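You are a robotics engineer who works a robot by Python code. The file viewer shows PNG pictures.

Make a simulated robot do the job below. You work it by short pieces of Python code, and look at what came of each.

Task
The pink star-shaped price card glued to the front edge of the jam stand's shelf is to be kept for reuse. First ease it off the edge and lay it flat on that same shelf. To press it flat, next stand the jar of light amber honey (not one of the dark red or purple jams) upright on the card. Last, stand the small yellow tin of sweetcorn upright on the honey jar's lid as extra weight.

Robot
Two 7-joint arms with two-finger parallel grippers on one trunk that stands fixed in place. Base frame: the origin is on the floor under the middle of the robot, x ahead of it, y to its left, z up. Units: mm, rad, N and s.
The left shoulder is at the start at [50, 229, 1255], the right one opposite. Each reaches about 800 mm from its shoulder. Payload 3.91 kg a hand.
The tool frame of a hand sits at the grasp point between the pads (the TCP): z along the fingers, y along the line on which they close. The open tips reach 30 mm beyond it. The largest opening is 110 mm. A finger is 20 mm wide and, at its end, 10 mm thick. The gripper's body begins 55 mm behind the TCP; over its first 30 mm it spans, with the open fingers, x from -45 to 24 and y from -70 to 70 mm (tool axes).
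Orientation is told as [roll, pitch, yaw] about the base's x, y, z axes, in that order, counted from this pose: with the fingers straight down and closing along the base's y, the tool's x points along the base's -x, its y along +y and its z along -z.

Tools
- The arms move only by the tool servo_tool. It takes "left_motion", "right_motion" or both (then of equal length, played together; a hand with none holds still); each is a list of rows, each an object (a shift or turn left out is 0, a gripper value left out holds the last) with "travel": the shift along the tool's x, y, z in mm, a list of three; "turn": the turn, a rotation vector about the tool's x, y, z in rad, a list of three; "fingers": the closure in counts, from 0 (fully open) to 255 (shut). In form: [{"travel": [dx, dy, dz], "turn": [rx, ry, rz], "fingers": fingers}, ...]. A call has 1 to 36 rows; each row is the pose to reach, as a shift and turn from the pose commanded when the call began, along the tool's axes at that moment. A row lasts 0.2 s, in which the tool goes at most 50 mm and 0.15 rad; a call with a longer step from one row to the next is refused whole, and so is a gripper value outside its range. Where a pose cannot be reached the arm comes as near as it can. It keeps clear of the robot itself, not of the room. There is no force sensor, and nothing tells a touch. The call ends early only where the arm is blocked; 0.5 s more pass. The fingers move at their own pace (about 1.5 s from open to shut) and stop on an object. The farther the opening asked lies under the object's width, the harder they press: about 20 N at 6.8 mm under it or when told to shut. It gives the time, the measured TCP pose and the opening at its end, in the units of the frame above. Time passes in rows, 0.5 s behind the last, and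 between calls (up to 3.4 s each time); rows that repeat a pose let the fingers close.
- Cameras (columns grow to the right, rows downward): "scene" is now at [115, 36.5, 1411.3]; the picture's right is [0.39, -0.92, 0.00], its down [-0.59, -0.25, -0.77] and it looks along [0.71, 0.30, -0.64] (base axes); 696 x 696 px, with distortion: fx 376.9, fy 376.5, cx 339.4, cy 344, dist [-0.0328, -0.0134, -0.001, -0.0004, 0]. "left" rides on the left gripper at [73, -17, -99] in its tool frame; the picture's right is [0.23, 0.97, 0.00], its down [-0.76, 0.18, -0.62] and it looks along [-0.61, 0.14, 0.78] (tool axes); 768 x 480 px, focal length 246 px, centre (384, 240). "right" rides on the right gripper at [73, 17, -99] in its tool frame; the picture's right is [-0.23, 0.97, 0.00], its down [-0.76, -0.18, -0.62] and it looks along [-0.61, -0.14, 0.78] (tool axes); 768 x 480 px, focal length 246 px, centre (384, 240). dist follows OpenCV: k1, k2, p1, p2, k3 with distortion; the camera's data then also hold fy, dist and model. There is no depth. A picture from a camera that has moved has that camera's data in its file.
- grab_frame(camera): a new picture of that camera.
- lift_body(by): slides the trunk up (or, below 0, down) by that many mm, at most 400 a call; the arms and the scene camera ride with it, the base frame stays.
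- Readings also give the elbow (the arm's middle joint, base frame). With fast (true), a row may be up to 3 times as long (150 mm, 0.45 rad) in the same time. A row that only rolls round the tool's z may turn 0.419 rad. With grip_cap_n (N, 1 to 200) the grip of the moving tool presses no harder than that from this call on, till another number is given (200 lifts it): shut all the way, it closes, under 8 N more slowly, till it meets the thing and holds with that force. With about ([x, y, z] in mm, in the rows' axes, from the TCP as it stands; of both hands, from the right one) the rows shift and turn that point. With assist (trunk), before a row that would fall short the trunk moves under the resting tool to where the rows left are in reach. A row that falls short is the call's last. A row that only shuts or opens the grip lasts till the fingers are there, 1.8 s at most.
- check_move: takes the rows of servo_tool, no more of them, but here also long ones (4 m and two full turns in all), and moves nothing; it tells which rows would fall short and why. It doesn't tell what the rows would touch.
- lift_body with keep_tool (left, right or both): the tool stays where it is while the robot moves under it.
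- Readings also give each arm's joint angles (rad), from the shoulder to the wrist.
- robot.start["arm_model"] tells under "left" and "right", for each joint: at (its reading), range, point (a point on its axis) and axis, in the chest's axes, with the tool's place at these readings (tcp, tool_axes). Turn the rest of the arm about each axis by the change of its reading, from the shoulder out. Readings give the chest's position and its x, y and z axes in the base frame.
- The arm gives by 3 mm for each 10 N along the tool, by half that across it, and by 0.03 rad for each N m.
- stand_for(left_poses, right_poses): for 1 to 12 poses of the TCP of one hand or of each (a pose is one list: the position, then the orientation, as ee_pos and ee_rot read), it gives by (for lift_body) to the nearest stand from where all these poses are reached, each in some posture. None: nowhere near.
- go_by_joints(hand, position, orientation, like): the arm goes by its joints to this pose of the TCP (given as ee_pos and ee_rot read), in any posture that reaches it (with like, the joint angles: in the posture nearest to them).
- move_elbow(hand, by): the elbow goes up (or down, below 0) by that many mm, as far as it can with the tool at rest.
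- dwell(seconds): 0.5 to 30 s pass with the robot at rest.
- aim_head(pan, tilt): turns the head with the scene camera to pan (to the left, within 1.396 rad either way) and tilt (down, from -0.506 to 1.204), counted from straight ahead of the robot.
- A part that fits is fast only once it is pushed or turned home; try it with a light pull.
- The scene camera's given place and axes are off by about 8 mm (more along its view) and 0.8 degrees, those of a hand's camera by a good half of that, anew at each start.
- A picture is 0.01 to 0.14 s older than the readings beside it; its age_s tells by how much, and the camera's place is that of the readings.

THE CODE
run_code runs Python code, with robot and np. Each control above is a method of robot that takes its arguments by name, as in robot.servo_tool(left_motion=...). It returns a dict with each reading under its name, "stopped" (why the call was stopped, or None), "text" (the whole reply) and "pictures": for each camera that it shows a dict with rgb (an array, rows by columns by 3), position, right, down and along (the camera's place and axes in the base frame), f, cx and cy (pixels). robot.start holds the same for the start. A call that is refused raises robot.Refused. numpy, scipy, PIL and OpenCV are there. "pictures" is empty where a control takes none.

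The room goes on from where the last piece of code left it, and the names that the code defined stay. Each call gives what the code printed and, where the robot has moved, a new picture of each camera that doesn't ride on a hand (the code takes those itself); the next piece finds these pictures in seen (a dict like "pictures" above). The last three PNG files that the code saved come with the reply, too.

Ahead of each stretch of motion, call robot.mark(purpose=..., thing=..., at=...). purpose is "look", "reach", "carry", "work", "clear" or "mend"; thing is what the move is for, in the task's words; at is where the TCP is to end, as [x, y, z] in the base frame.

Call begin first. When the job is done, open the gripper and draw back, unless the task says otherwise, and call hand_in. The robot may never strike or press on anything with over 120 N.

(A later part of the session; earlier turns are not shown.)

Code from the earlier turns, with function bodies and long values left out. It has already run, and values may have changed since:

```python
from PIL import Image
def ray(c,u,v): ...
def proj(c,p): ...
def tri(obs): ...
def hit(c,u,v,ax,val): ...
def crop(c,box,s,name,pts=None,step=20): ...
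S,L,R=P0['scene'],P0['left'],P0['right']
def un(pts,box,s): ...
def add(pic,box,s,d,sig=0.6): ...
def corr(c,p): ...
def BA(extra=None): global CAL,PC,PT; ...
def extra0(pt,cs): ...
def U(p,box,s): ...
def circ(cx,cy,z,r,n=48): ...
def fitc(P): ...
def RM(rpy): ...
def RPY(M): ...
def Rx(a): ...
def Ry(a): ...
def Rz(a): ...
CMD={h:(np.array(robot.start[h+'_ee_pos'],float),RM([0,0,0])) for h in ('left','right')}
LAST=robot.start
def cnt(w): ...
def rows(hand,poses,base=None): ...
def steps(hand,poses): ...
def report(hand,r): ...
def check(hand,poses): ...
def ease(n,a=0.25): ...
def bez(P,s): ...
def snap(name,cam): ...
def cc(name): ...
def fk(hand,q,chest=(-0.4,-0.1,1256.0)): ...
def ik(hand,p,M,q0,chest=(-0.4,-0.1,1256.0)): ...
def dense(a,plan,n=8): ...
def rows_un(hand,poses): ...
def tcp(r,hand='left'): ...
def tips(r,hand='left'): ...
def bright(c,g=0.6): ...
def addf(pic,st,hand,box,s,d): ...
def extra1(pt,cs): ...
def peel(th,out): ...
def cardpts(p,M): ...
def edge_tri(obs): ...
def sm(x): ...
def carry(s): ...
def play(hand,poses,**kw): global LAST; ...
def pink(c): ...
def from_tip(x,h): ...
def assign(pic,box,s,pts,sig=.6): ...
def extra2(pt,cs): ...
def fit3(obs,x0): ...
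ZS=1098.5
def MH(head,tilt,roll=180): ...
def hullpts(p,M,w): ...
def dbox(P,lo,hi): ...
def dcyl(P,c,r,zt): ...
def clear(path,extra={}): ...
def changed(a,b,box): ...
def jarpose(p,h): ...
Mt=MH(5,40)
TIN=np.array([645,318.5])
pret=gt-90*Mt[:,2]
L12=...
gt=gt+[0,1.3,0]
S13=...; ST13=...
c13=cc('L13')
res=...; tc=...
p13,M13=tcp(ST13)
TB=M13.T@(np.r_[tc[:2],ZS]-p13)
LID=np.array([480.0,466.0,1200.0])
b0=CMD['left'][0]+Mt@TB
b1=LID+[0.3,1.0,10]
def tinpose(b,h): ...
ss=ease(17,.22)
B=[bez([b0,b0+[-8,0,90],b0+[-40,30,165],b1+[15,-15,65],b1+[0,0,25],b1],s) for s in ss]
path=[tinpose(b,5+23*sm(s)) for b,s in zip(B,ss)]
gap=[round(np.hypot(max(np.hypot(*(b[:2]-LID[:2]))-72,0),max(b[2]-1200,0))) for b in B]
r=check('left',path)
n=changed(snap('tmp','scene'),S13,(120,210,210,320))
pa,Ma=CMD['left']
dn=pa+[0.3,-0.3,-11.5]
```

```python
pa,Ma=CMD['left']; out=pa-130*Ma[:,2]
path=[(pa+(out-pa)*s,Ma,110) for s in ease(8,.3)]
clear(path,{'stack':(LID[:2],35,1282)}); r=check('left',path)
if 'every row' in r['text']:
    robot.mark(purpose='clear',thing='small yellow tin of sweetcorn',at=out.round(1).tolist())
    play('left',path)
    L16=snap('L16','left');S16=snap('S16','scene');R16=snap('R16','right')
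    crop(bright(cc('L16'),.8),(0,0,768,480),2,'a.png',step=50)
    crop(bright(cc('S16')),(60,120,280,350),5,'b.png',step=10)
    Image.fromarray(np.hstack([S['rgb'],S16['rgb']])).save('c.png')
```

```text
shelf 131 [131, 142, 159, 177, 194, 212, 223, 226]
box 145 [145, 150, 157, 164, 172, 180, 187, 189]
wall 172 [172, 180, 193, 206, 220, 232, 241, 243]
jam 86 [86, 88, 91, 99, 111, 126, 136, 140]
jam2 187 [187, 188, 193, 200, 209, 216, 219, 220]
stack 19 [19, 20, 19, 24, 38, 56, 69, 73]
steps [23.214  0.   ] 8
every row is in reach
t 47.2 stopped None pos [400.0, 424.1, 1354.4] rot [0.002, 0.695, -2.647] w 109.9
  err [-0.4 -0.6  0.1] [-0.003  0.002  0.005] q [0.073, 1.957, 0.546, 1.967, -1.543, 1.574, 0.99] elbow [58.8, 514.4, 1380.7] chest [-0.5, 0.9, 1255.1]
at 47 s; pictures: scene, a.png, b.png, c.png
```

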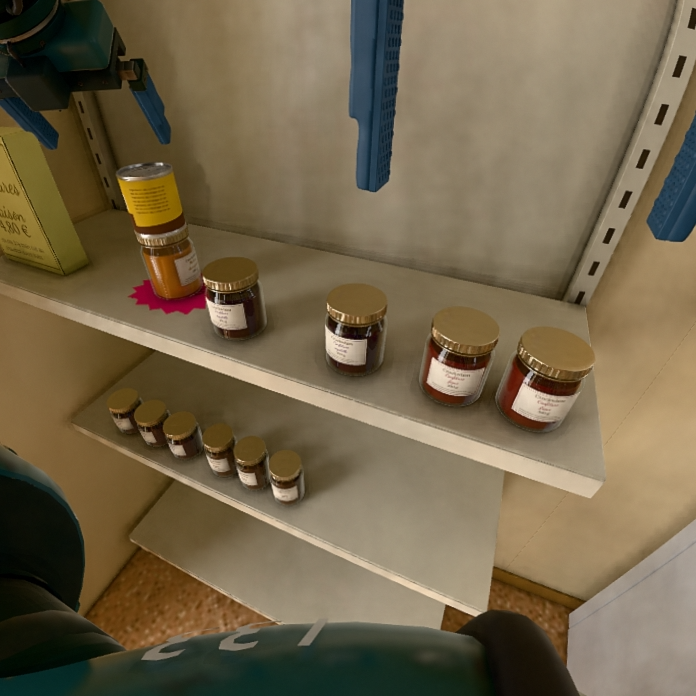

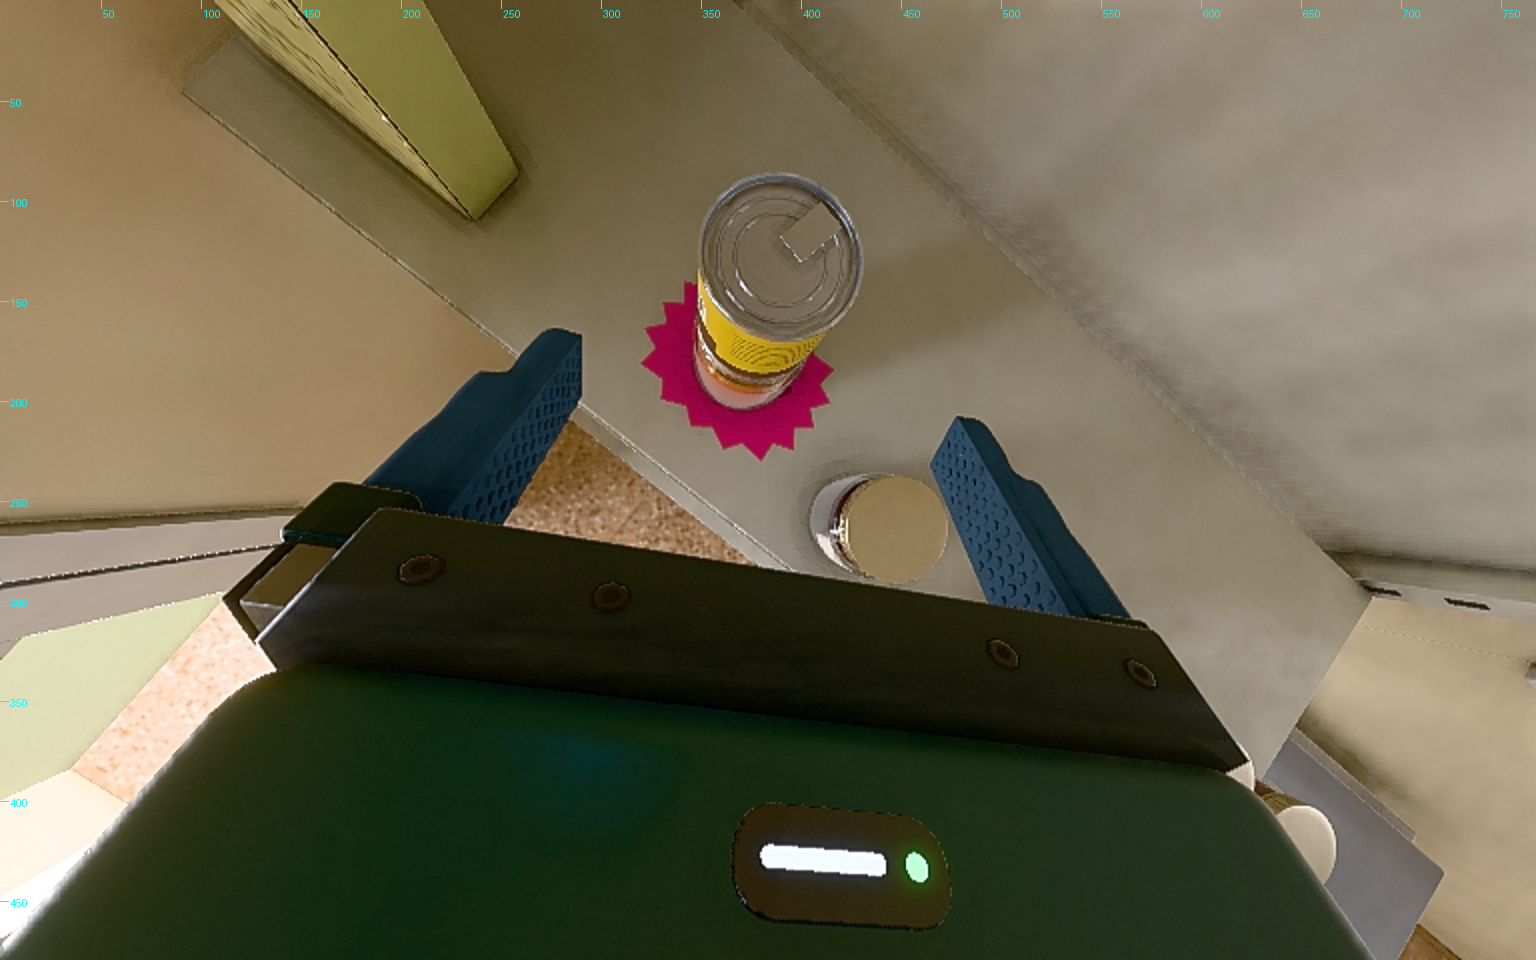

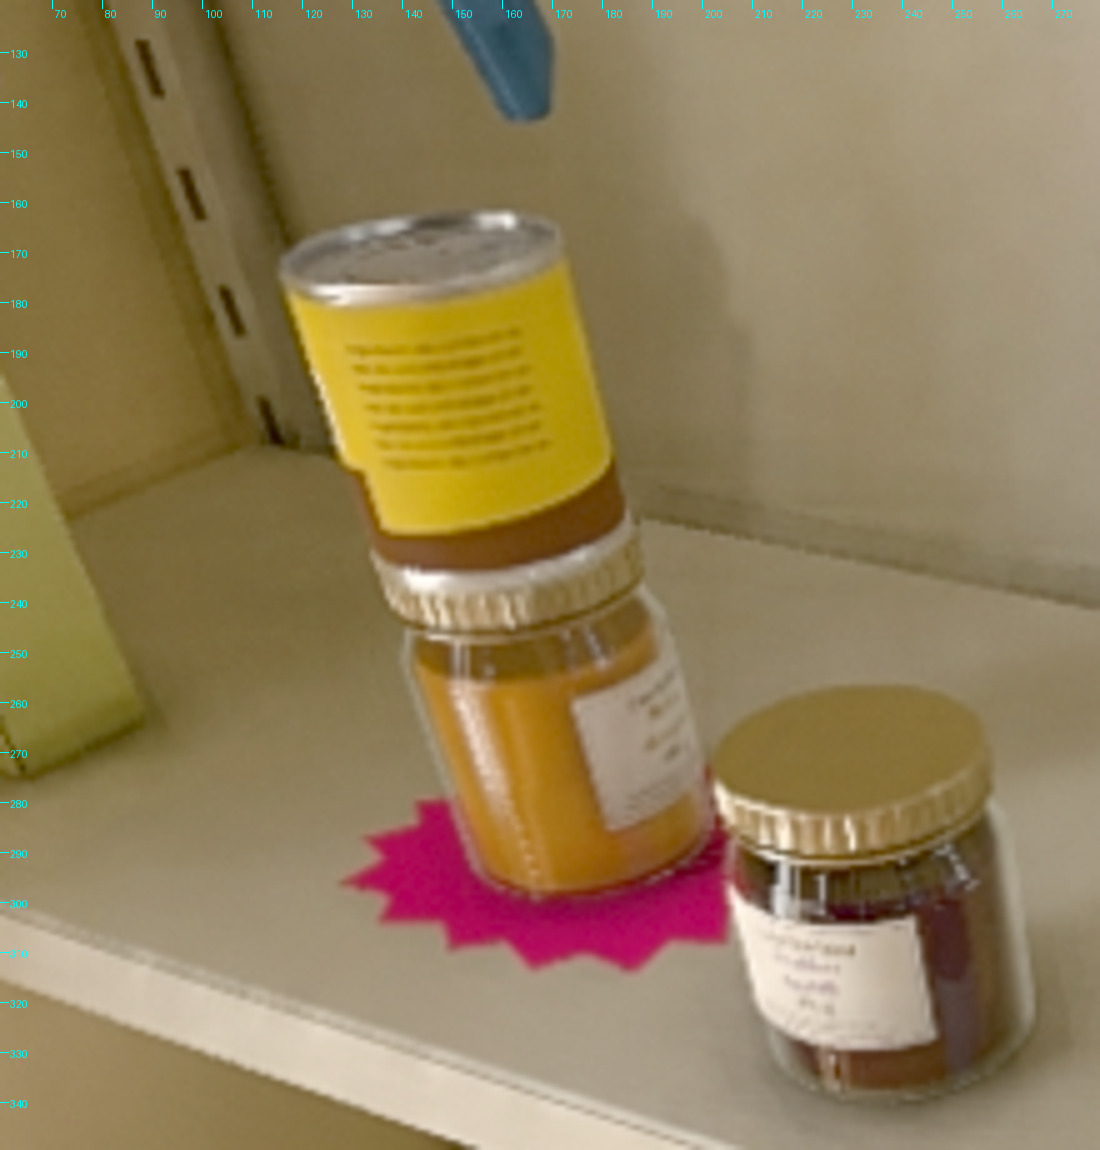

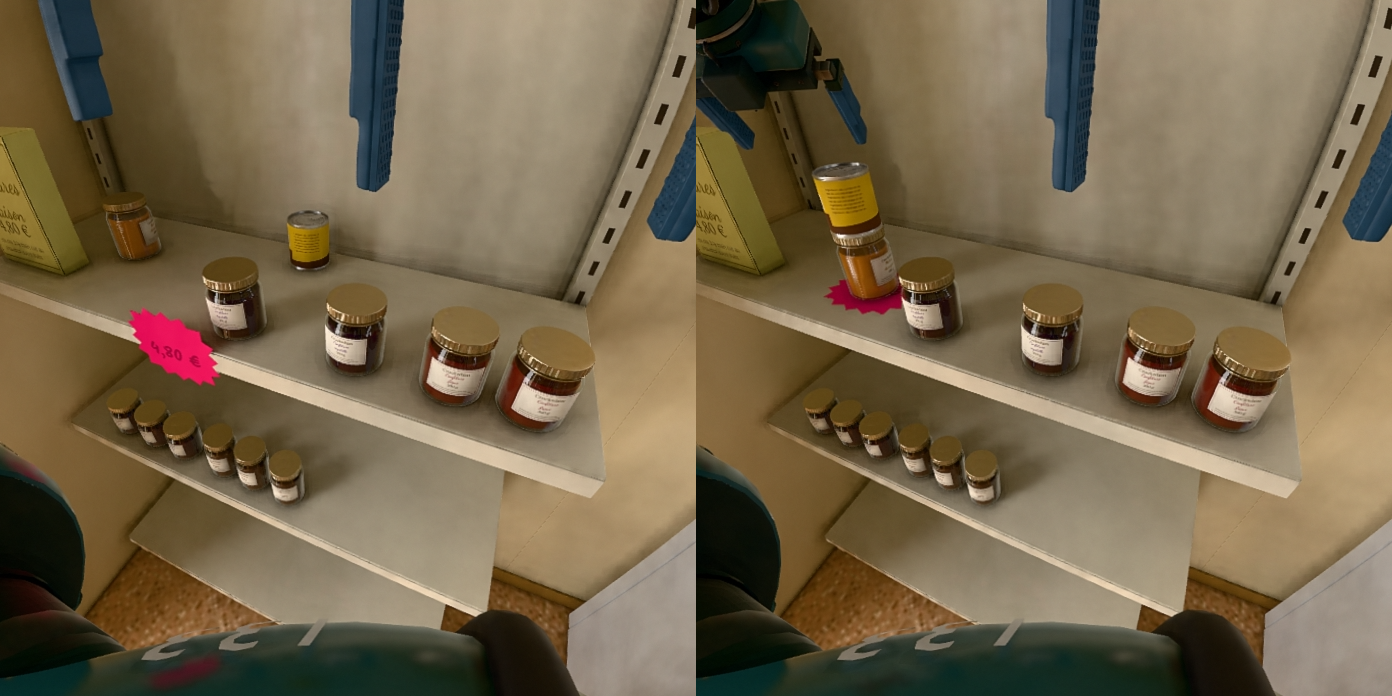

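Request:
hand_in()

```text
Handed in.
```

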